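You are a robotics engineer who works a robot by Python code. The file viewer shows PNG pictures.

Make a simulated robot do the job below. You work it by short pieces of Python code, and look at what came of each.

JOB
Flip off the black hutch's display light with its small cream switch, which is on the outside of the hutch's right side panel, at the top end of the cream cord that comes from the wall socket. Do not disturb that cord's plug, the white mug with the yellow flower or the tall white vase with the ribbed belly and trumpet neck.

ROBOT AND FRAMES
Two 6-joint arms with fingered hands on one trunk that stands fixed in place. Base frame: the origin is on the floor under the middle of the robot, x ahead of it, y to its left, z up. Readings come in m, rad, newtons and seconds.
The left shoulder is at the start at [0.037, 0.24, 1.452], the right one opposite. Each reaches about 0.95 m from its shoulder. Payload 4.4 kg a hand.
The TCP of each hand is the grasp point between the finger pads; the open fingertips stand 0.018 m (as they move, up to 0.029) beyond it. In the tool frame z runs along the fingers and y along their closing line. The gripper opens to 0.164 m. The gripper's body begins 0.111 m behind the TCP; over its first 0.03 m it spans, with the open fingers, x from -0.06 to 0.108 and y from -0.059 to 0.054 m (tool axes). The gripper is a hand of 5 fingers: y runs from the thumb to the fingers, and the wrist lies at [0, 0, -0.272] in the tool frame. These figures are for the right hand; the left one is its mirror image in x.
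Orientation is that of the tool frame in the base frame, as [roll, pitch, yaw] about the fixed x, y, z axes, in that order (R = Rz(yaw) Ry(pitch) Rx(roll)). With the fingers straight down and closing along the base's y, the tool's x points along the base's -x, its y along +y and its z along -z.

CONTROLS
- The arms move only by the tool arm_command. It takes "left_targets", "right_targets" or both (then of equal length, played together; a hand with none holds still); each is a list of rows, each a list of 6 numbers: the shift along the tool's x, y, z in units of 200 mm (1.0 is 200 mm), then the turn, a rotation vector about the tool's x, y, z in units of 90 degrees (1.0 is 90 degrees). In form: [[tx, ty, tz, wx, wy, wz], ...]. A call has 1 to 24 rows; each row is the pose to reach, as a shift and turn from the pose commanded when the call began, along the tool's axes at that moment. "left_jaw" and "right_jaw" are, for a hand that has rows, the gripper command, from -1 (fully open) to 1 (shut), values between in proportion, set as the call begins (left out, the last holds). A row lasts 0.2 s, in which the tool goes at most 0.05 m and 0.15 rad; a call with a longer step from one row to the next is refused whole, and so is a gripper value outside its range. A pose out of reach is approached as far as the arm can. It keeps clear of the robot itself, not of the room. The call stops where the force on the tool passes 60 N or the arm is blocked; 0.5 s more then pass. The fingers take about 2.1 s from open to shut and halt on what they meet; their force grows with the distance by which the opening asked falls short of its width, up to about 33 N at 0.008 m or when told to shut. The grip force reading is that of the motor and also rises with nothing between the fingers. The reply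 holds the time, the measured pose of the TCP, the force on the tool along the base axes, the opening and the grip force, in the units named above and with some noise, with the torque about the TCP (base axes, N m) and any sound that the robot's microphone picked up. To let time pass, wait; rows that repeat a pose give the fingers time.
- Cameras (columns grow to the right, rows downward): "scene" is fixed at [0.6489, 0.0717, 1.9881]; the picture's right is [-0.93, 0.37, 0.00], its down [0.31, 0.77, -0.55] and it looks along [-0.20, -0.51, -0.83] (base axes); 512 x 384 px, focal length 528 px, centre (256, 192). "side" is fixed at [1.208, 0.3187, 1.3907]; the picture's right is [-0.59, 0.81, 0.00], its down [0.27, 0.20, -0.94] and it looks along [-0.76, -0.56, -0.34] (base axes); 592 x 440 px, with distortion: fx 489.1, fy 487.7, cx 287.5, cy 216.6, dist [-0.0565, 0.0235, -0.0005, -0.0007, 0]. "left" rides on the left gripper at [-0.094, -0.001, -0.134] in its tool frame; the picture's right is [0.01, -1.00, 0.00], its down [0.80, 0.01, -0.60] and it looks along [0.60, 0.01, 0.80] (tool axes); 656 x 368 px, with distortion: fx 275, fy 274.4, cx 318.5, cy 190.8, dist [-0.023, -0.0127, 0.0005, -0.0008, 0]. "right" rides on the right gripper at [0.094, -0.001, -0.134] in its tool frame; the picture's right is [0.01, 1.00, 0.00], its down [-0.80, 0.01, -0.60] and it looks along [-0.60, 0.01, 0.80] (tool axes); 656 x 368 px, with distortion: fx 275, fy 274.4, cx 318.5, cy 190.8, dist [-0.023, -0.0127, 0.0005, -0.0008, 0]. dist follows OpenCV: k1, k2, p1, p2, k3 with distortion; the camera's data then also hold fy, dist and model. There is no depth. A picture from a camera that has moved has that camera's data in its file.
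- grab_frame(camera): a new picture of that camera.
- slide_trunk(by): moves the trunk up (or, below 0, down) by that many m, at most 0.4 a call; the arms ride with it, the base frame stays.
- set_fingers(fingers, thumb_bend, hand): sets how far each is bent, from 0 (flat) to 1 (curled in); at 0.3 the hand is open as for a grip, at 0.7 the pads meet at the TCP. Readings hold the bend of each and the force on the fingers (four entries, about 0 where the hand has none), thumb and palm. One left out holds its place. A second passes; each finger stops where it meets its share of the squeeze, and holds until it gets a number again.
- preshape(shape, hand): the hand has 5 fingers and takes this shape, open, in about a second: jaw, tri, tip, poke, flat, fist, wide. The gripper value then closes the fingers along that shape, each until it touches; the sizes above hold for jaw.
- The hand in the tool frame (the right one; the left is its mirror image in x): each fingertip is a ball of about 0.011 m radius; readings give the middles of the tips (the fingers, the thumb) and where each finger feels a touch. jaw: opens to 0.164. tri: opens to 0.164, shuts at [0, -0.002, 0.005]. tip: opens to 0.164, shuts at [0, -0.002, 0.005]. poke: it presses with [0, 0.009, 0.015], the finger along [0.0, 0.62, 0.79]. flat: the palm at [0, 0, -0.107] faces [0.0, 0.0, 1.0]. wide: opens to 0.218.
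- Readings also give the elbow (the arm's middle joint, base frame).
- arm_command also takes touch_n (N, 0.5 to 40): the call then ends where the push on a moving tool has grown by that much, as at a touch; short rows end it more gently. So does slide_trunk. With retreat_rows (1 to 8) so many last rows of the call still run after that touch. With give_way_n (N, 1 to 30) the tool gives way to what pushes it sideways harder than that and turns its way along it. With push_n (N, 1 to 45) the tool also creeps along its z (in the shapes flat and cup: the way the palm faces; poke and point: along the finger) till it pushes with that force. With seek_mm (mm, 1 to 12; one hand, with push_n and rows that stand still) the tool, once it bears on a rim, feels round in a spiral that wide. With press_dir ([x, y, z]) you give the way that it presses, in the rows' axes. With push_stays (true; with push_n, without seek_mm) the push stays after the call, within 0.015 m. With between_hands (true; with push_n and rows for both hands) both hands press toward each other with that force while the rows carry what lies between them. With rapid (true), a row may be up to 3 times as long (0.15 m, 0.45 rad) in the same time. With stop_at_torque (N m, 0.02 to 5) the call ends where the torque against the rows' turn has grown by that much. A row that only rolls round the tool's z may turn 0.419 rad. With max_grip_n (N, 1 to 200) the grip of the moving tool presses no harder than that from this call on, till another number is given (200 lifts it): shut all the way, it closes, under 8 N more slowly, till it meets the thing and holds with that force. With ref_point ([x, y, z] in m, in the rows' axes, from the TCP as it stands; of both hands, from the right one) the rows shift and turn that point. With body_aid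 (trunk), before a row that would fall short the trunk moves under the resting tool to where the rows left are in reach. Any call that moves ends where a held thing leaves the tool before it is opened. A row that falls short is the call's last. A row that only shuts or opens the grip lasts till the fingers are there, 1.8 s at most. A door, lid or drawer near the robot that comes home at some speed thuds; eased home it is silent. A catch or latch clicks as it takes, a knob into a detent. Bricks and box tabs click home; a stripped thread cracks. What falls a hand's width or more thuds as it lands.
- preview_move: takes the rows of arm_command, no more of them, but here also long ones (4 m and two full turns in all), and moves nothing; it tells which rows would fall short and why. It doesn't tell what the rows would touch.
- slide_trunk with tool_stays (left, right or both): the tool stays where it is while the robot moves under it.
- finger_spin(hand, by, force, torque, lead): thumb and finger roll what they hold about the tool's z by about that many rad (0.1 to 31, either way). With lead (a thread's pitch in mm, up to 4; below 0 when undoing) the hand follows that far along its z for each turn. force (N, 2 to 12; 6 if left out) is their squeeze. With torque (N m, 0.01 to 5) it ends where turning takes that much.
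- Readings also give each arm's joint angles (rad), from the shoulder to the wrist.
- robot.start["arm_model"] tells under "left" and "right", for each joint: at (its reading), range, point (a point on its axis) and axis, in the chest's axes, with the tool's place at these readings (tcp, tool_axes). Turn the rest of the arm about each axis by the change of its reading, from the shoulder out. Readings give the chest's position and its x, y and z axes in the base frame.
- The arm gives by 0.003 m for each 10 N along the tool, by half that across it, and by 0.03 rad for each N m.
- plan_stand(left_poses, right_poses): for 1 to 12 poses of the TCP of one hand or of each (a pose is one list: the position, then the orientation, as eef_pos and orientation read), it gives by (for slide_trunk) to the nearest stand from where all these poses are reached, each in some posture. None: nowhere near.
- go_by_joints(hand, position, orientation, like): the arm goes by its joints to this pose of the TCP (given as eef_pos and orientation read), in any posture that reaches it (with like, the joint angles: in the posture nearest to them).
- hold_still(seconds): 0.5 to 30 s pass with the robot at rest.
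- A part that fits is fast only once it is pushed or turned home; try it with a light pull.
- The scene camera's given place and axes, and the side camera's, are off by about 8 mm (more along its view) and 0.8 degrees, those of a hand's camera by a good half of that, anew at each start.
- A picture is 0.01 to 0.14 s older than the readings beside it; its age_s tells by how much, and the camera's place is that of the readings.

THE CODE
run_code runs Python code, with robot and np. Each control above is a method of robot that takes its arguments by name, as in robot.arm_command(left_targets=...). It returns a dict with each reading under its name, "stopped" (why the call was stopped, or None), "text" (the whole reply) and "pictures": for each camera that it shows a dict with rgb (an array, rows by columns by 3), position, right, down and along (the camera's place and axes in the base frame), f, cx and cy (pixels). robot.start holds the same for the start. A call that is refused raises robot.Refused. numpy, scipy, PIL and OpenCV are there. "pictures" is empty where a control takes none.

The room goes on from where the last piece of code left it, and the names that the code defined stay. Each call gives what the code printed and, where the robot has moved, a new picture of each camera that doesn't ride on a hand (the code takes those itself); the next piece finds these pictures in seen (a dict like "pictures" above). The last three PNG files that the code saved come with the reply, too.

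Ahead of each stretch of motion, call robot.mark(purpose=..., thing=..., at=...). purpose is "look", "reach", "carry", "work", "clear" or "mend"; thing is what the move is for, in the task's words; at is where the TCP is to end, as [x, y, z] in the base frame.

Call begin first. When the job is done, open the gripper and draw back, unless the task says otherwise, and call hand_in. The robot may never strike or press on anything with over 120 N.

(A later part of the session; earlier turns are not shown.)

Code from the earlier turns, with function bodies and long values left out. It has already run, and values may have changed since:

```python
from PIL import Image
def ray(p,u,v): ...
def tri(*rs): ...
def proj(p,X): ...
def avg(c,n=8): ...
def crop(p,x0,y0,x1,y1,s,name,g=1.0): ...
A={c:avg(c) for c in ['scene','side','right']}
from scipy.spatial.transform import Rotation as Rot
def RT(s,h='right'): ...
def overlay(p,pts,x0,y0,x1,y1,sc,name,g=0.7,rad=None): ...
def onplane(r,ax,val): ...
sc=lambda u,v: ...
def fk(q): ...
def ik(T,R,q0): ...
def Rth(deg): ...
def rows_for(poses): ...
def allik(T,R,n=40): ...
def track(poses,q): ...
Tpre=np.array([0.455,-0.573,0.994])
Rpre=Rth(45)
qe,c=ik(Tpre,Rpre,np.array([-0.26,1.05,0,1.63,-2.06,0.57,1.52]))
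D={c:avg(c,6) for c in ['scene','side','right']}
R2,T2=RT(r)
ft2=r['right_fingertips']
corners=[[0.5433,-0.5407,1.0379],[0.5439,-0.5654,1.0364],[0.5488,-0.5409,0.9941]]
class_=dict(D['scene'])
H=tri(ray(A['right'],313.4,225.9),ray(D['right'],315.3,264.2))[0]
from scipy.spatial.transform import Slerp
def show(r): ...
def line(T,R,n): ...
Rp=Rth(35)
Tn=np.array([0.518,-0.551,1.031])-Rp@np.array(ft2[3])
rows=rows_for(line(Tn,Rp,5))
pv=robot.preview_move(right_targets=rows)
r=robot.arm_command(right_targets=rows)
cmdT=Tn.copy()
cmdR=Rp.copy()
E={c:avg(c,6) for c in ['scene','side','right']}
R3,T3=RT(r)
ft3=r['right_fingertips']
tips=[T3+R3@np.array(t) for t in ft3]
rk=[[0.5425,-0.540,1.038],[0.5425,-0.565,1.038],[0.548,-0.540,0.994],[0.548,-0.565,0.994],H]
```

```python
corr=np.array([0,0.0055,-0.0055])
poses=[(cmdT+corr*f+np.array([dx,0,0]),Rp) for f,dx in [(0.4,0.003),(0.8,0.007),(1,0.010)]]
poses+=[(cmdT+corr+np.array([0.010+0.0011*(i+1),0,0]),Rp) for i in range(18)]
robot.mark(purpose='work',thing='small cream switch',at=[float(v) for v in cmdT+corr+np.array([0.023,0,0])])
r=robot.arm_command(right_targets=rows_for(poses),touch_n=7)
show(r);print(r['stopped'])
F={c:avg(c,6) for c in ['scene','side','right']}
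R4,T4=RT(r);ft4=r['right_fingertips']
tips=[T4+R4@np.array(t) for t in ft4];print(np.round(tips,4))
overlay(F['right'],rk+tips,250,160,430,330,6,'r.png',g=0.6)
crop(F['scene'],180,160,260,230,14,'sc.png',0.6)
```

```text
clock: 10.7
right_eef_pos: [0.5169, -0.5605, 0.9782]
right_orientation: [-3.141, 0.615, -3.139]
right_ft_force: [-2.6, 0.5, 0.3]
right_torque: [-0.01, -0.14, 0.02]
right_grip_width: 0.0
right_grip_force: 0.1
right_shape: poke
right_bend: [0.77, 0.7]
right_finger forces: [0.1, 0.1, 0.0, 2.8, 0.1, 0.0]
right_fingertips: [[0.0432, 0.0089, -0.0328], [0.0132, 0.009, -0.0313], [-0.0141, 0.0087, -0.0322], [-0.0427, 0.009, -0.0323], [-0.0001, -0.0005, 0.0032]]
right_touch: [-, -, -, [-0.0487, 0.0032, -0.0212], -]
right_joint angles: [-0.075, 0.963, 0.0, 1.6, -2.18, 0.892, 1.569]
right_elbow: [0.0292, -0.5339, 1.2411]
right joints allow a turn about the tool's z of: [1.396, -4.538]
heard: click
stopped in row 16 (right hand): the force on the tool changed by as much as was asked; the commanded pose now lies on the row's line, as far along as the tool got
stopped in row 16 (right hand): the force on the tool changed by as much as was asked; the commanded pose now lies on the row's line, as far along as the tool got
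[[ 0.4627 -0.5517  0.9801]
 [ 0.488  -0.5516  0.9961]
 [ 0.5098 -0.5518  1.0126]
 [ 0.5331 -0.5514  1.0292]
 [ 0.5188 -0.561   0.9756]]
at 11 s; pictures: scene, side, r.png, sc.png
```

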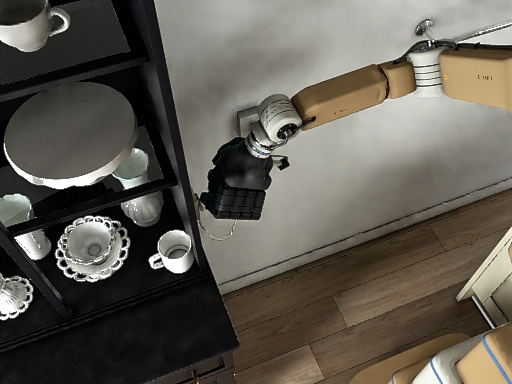

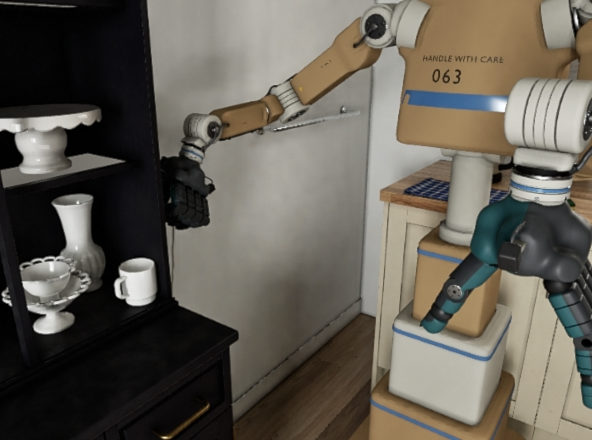

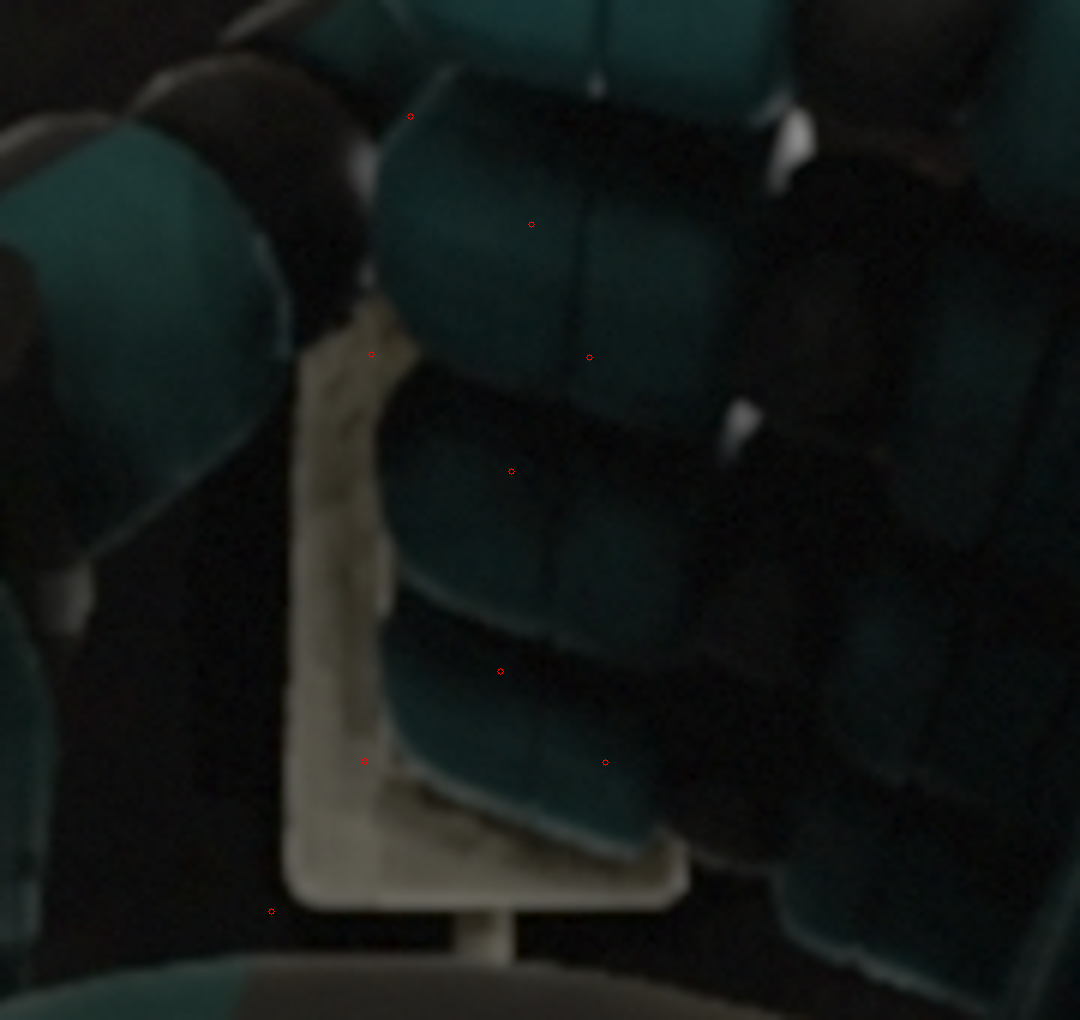

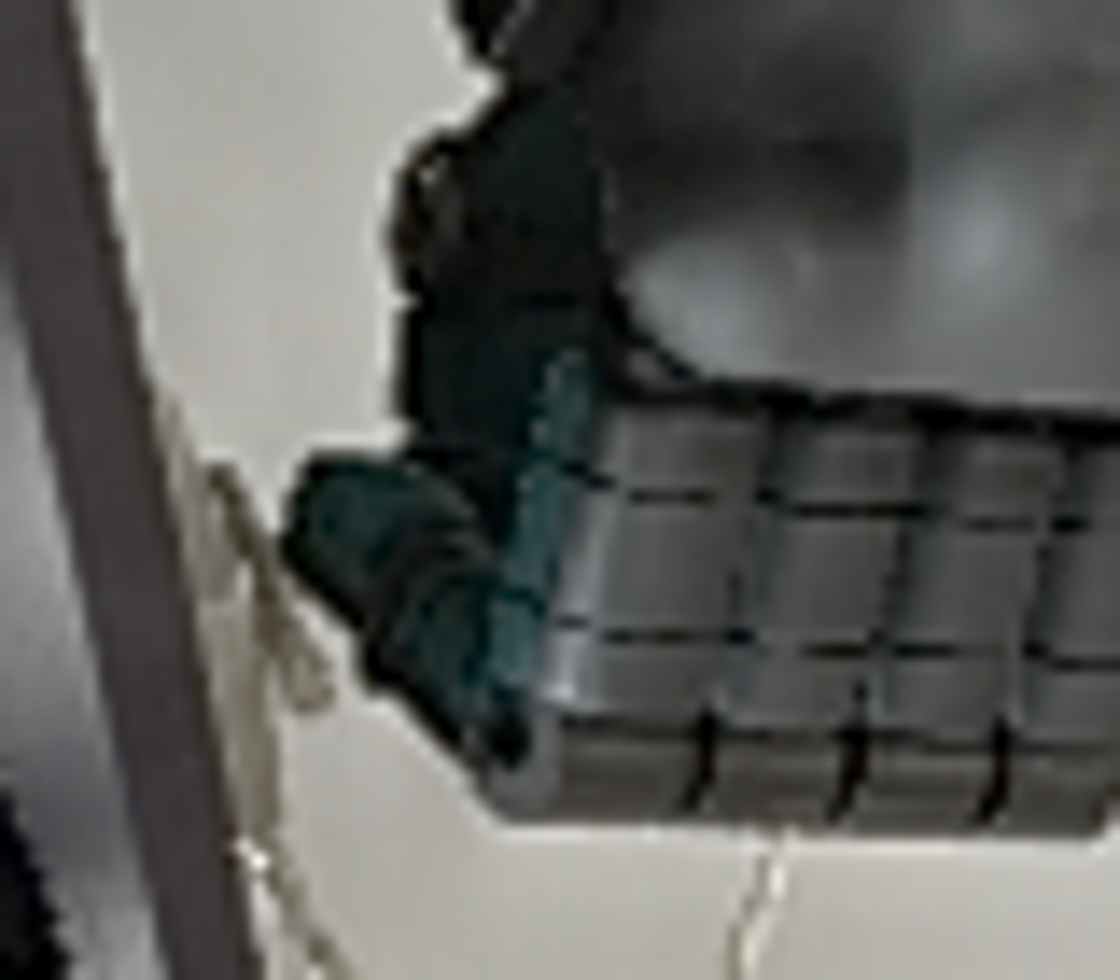

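```python
cmdT=T4+np.array([0.0005,0,0.0005]);cmdR=Rp.copy()
Tend=np.array([0.39,-0.51,1.05])
P0=cmdT;P1=cmdT+np.array([-0.07,0,0.0]);P2=Tend
n=7
ss=[0.6*(1-np.cos(np.pi*(i+1)/n))/2+0.4*(i+1)/n for i in range(n)]
poses=[((1-s)**2*P0+2*s*(1-s)*P1+s*s*P2,Rth(35-15*s*s)) for s in ss]
rows=rows_for(poses)
pv=robot.preview_move(right_targets=rows);print(pv['text'])
assert 'every row is in reach' in pv['text']
robot.mark(purpose='clear',thing='small cream switch',at=[float(v) for v in Tend])
r=robot.arm_command(right_targets=rows)
show(r)
assert r['stopped'] is None
r=robot.preshape(shape='jaw',hand='right')
show(r)
G={c:avg(c,6) for c in ['scene','side','right']}
def pair(a,b,x0,y0,x1,y1,s,name):
    im=np.hstack([a['rgb'][y0:y1,x0:x1],b['rgb'][y0:y1,x0:x1]]).astype(np.uint8)
    Image.fromarray(im).resize((im.shape[1]*s,im.shape[0]*s),Image.BICUBIC).save(name)
pair(A['scene'],G['scene'],0,0,280,330,3,'cmp_scene.png')
pair(A['side'],G['side'],0,80,230,380,3,'cmp_side.png')
crop(G['right'],0,0,656,368,2,'rf.png',0.7)
```

```text
every row is in reach
right fingertips at the last pose, as now bent (base frame): [[0.338, -0.501, 1.066], [0.366, -0.501, 1.076], [0.392, -0.501, 1.085], [0.419, -0.501, 1.095], [0.391, -0.51, 1.048]]
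clock: 13.2
right_eef_pos: [0.3902, -0.5095, 1.0505]
right_orientation: [3.138, 0.347, 3.139]
right_ft_force: [-0.7, 1.1, -0.5]
right_torque: [-0.02, -0.01, -0.01]
right_grip_width: 0.0
right_grip_force: 0.1
right_shape: poke
right_bend: [0.77, 0.7]
right_finger forces: [0.0, 0.0, 0.0, 0.0, 0.1, 0.0]
right_fingertips: [[0.0432, 0.0089, -0.0328], [0.0132, 0.009, -0.0313], [-0.0141, 0.0087, -0.0322], [-0.0427, 0.009, -0.0323], [-0.0001, -0.0005, 0.0032]]
right_joint angles: [-0.374, 1.464, 0.0, 2.046, -1.969, 0.97, 2.018]
right_elbow: [-0.0125, -0.5954, 1.4075]
right joints allow a turn about the tool's z of: [0.873, -4.887]
clock: 14.1
right_eef_pos: [0.3902, -0.51, 1.0508]
right_orientation: [3.138, 0.345, 3.139]
right_ft_force: [-0.1, 0.6, 0.3]
right_torque: [0.01, -0.03, 0.01]
right_grip_width: 0.1595
right_grip_force: 0.1
right_shape: jaw
right_bend: [0.33, 0.31]
right_finger forces: [0.0, 0.0, 0.1, 0.0, 0.0, 0.0]
right_fingertips: [[0.0436, 0.086, 0.0076], [0.0149, 0.0868, 0.0075], [-0.0141, 0.0858, 0.0085], [-0.0432, 0.0861, 0.0079], [0.0008, -0.087, 0.0067]]
right_joint angles: [-0.374, 1.466, 0.0, 2.044, -1.965, 0.969, 2.016]
right_elbow: [-0.0098, -0.5921, 1.4037]
at 14 s; pictures: scene, side, cmp_scene.png, cmp_side.png, rf.png
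```

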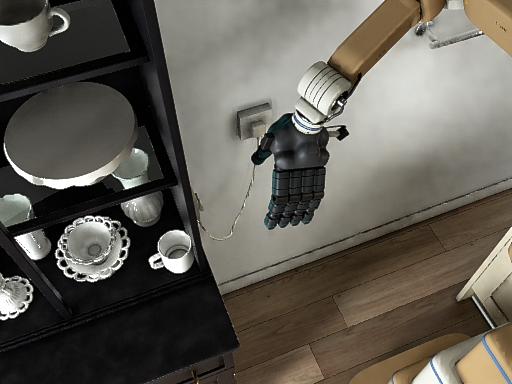

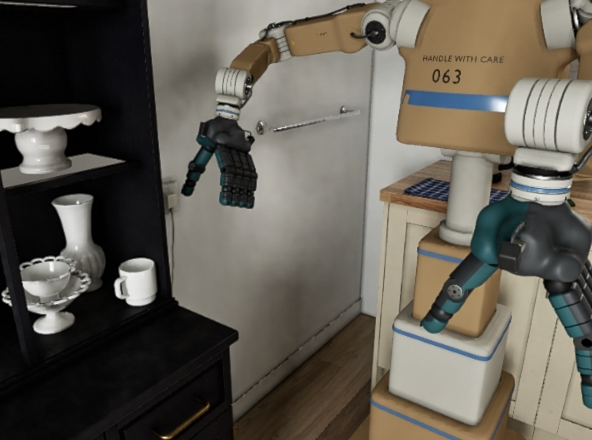

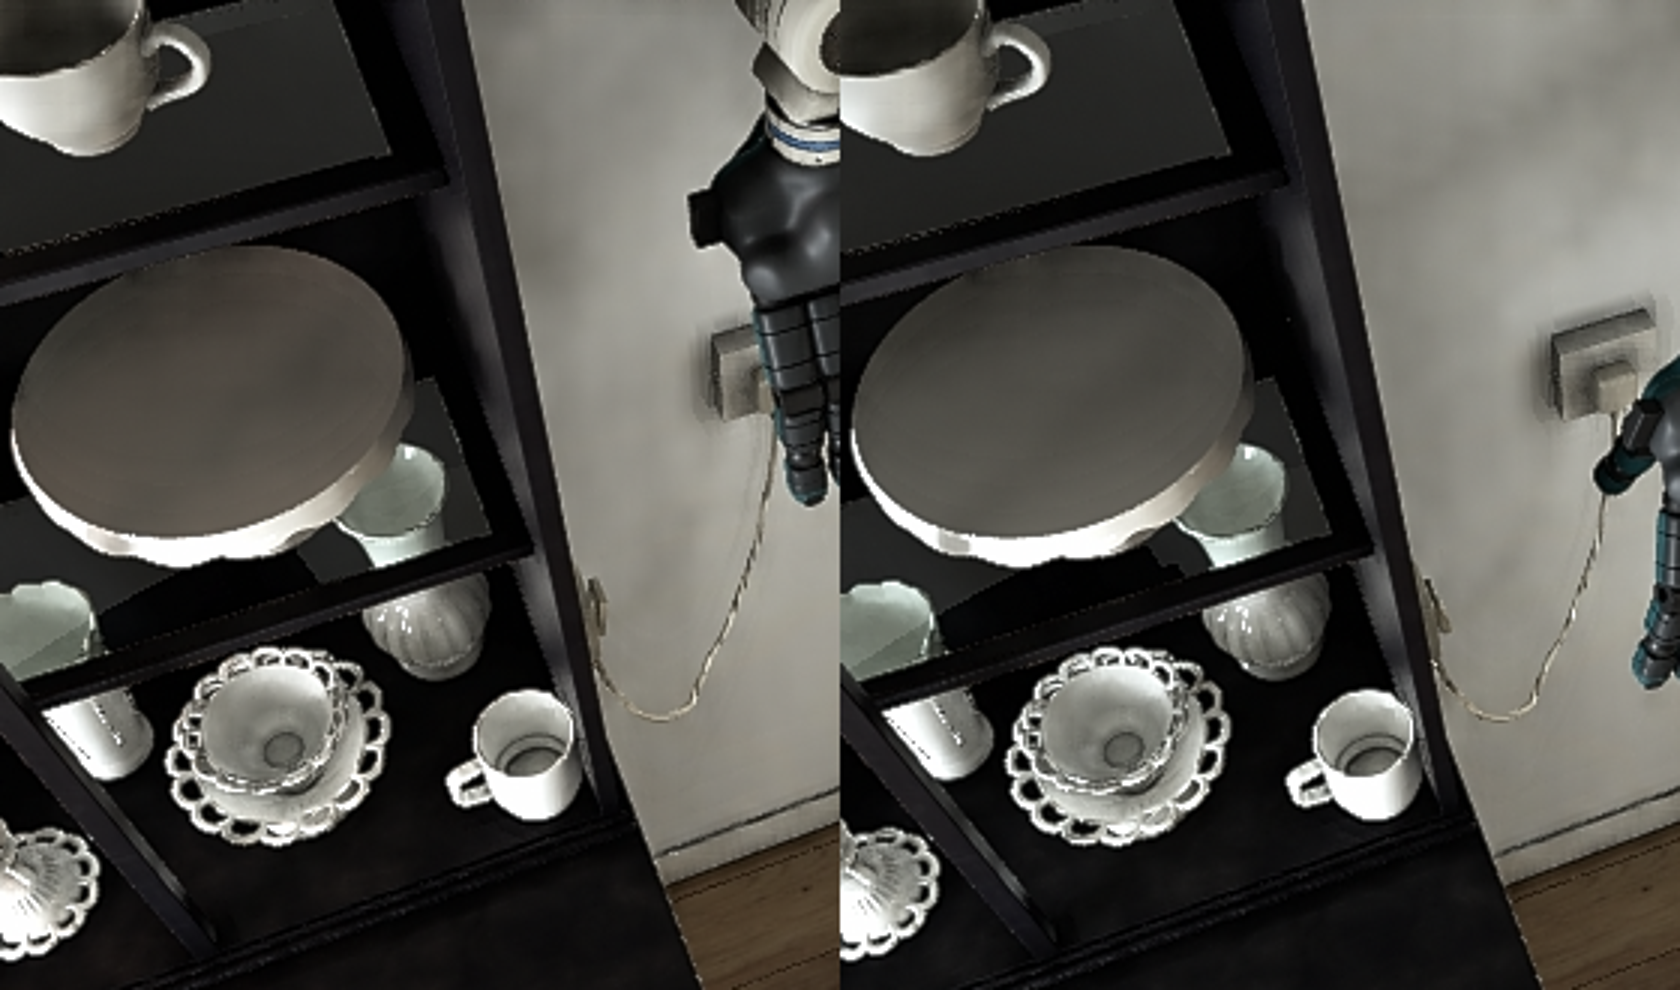

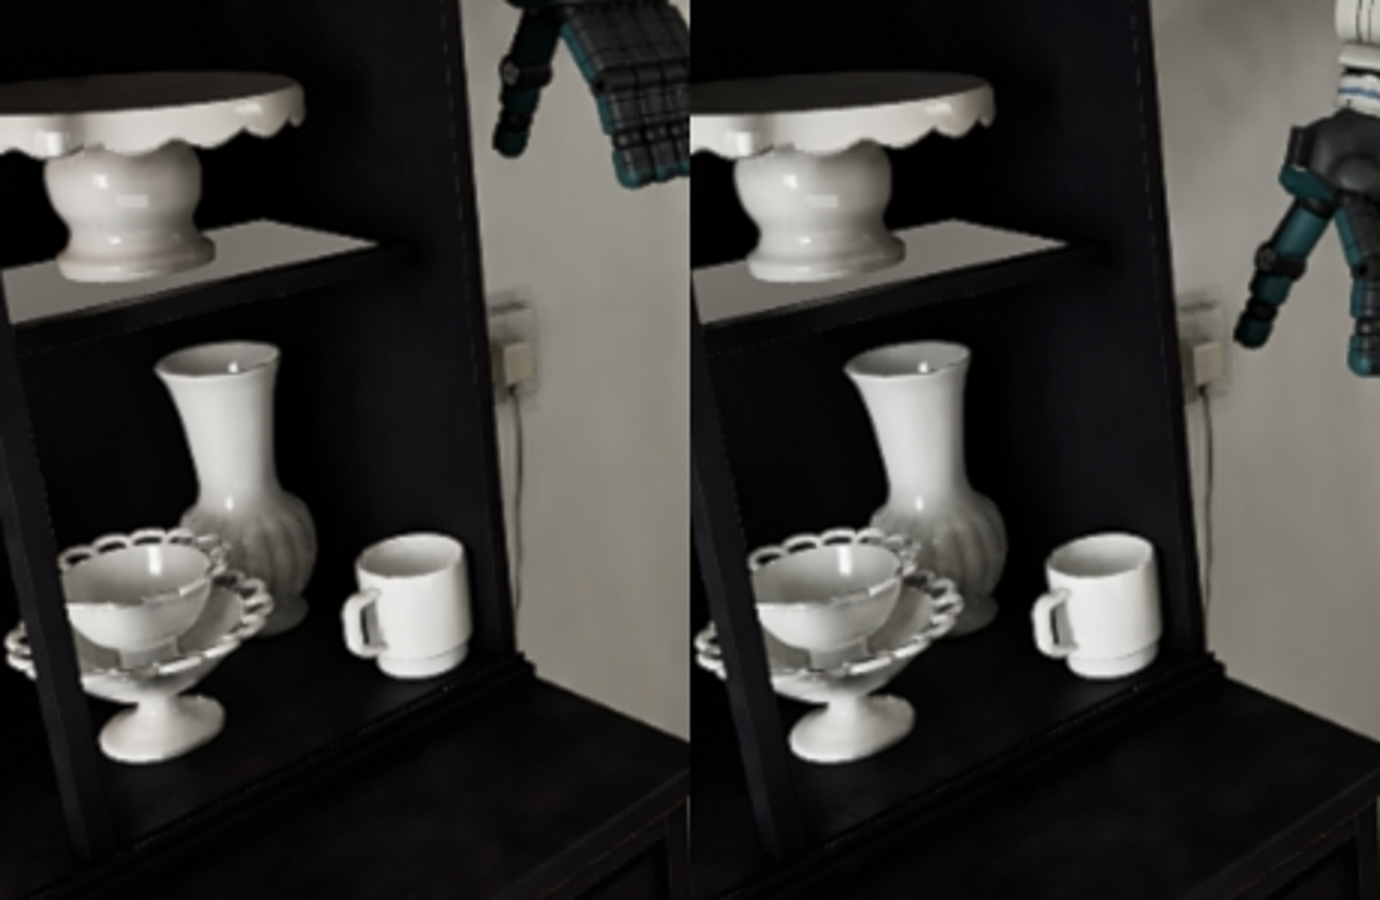

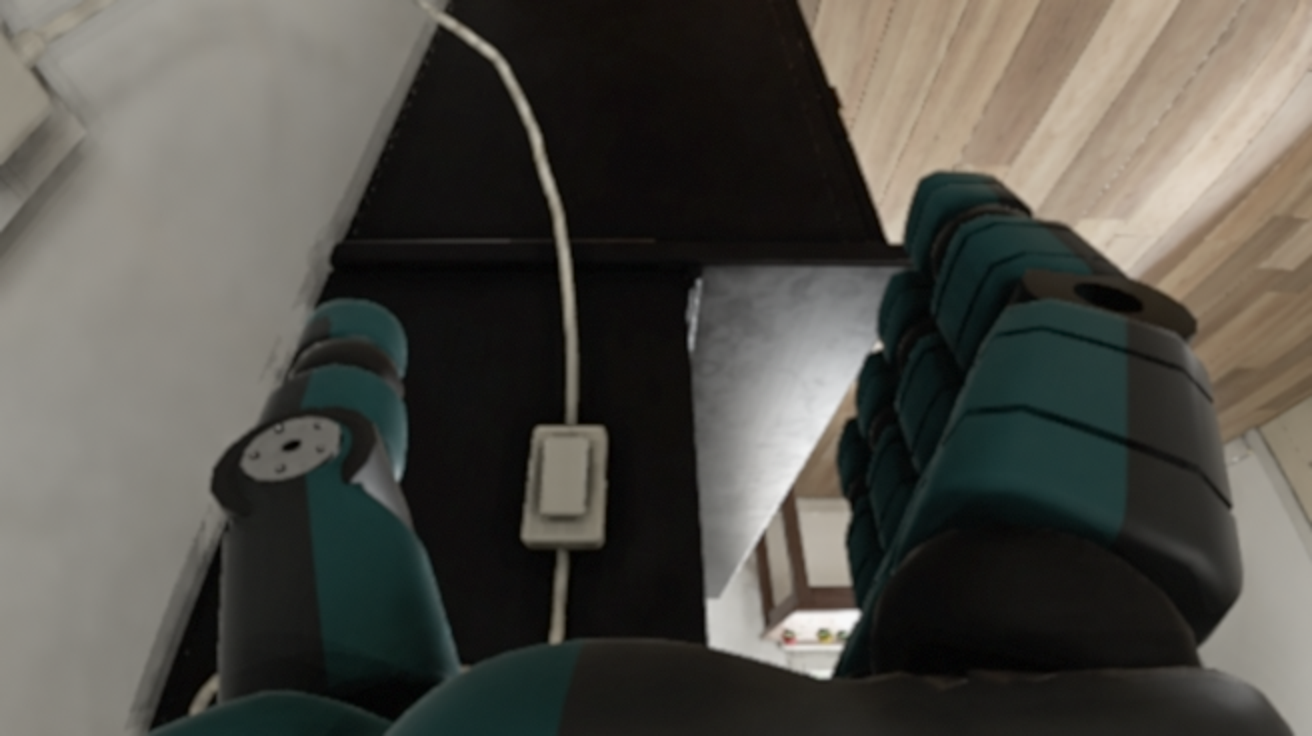

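```python
for nm,c,(x0,y0,x1,y1) in [('cake stand top','scene',(25,130,90,170)),('floor ref','scene',(300,310,380,340)),('stand foot','side',(25,130,60,170)),('wall ref','side',(200,260,300,300))]:
    print(nm,A[c]['rgb'][y0:y1,x0:x1].mean((0,1)).round(1),G[c]['rgb'][y0:y1,x0:x1].mean((0,1)).round(1))
d=np.hstack([np.clip(128+5*(G['scene']['rgb']-A['scene']['rgb']),0,255)[:384,:300],np.clip(128+5*(G['side']['rgb']-A['side']['rgb']),0,255)[:384,:300]]).astype(np.uint8)
Image.fromarray(d).resize((1500,960),Image.BICUBIC).save('diff.png')
pair(A['scene'],G['scene'],185,180,220,230,16,'sw2.png')
```

```text
cake stand top [84.2 78.9 71. ] [84.4 82.4 75.6]
floor ref [90.4 73.  55.7] [90.1 73.5 56.2]
stand foot [165.6 160.4 153.7] [165.2 162.8 157.2]
wall ref [119.7 114.6 104.5] [118.3 113.8 104.2]
at 14 s; pictures: diff.png, sw2.png
```

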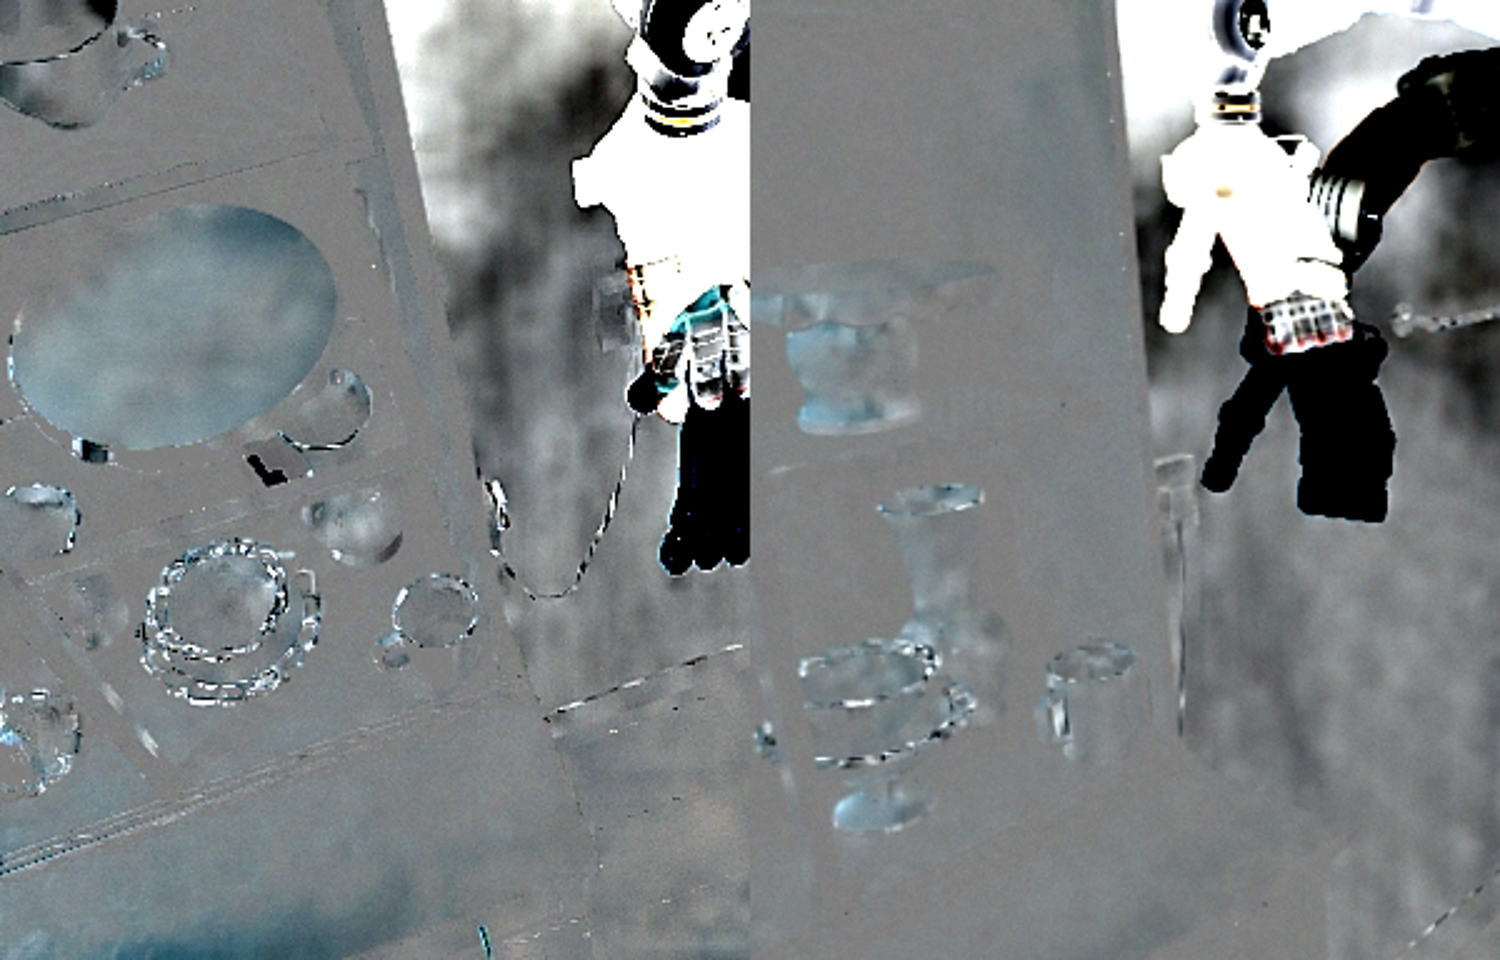

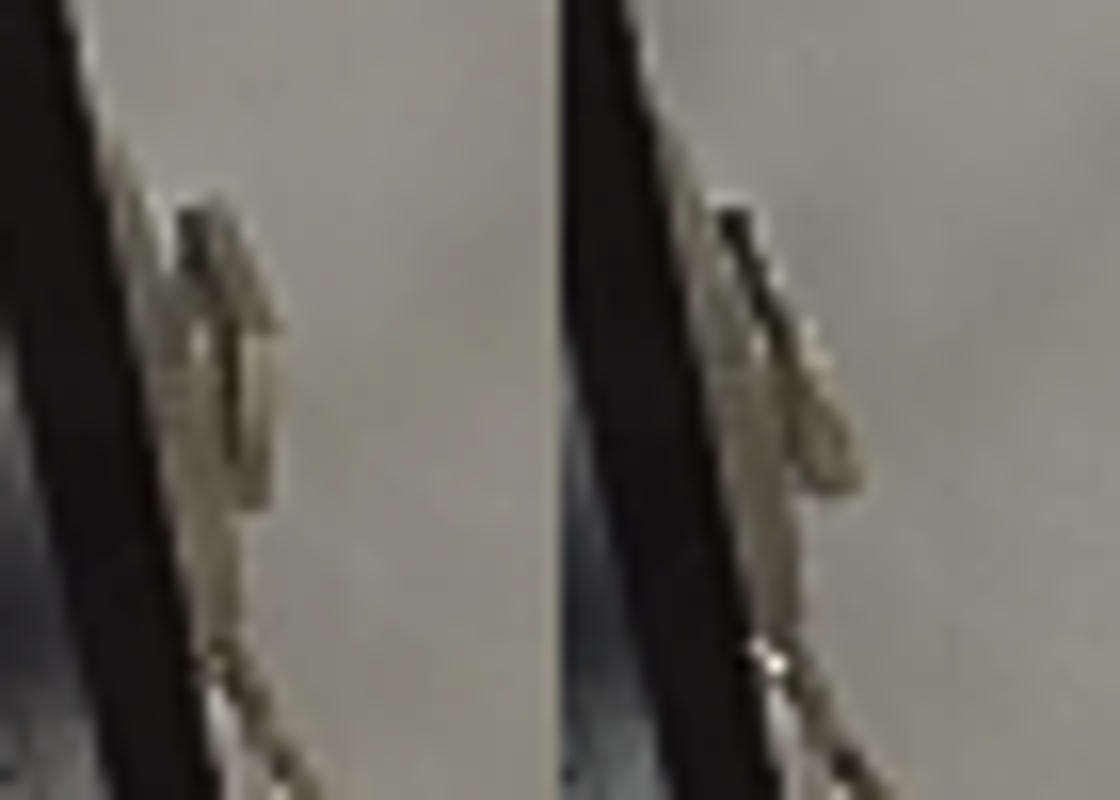

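Request:
hand_in()

```text
Handed in.
```

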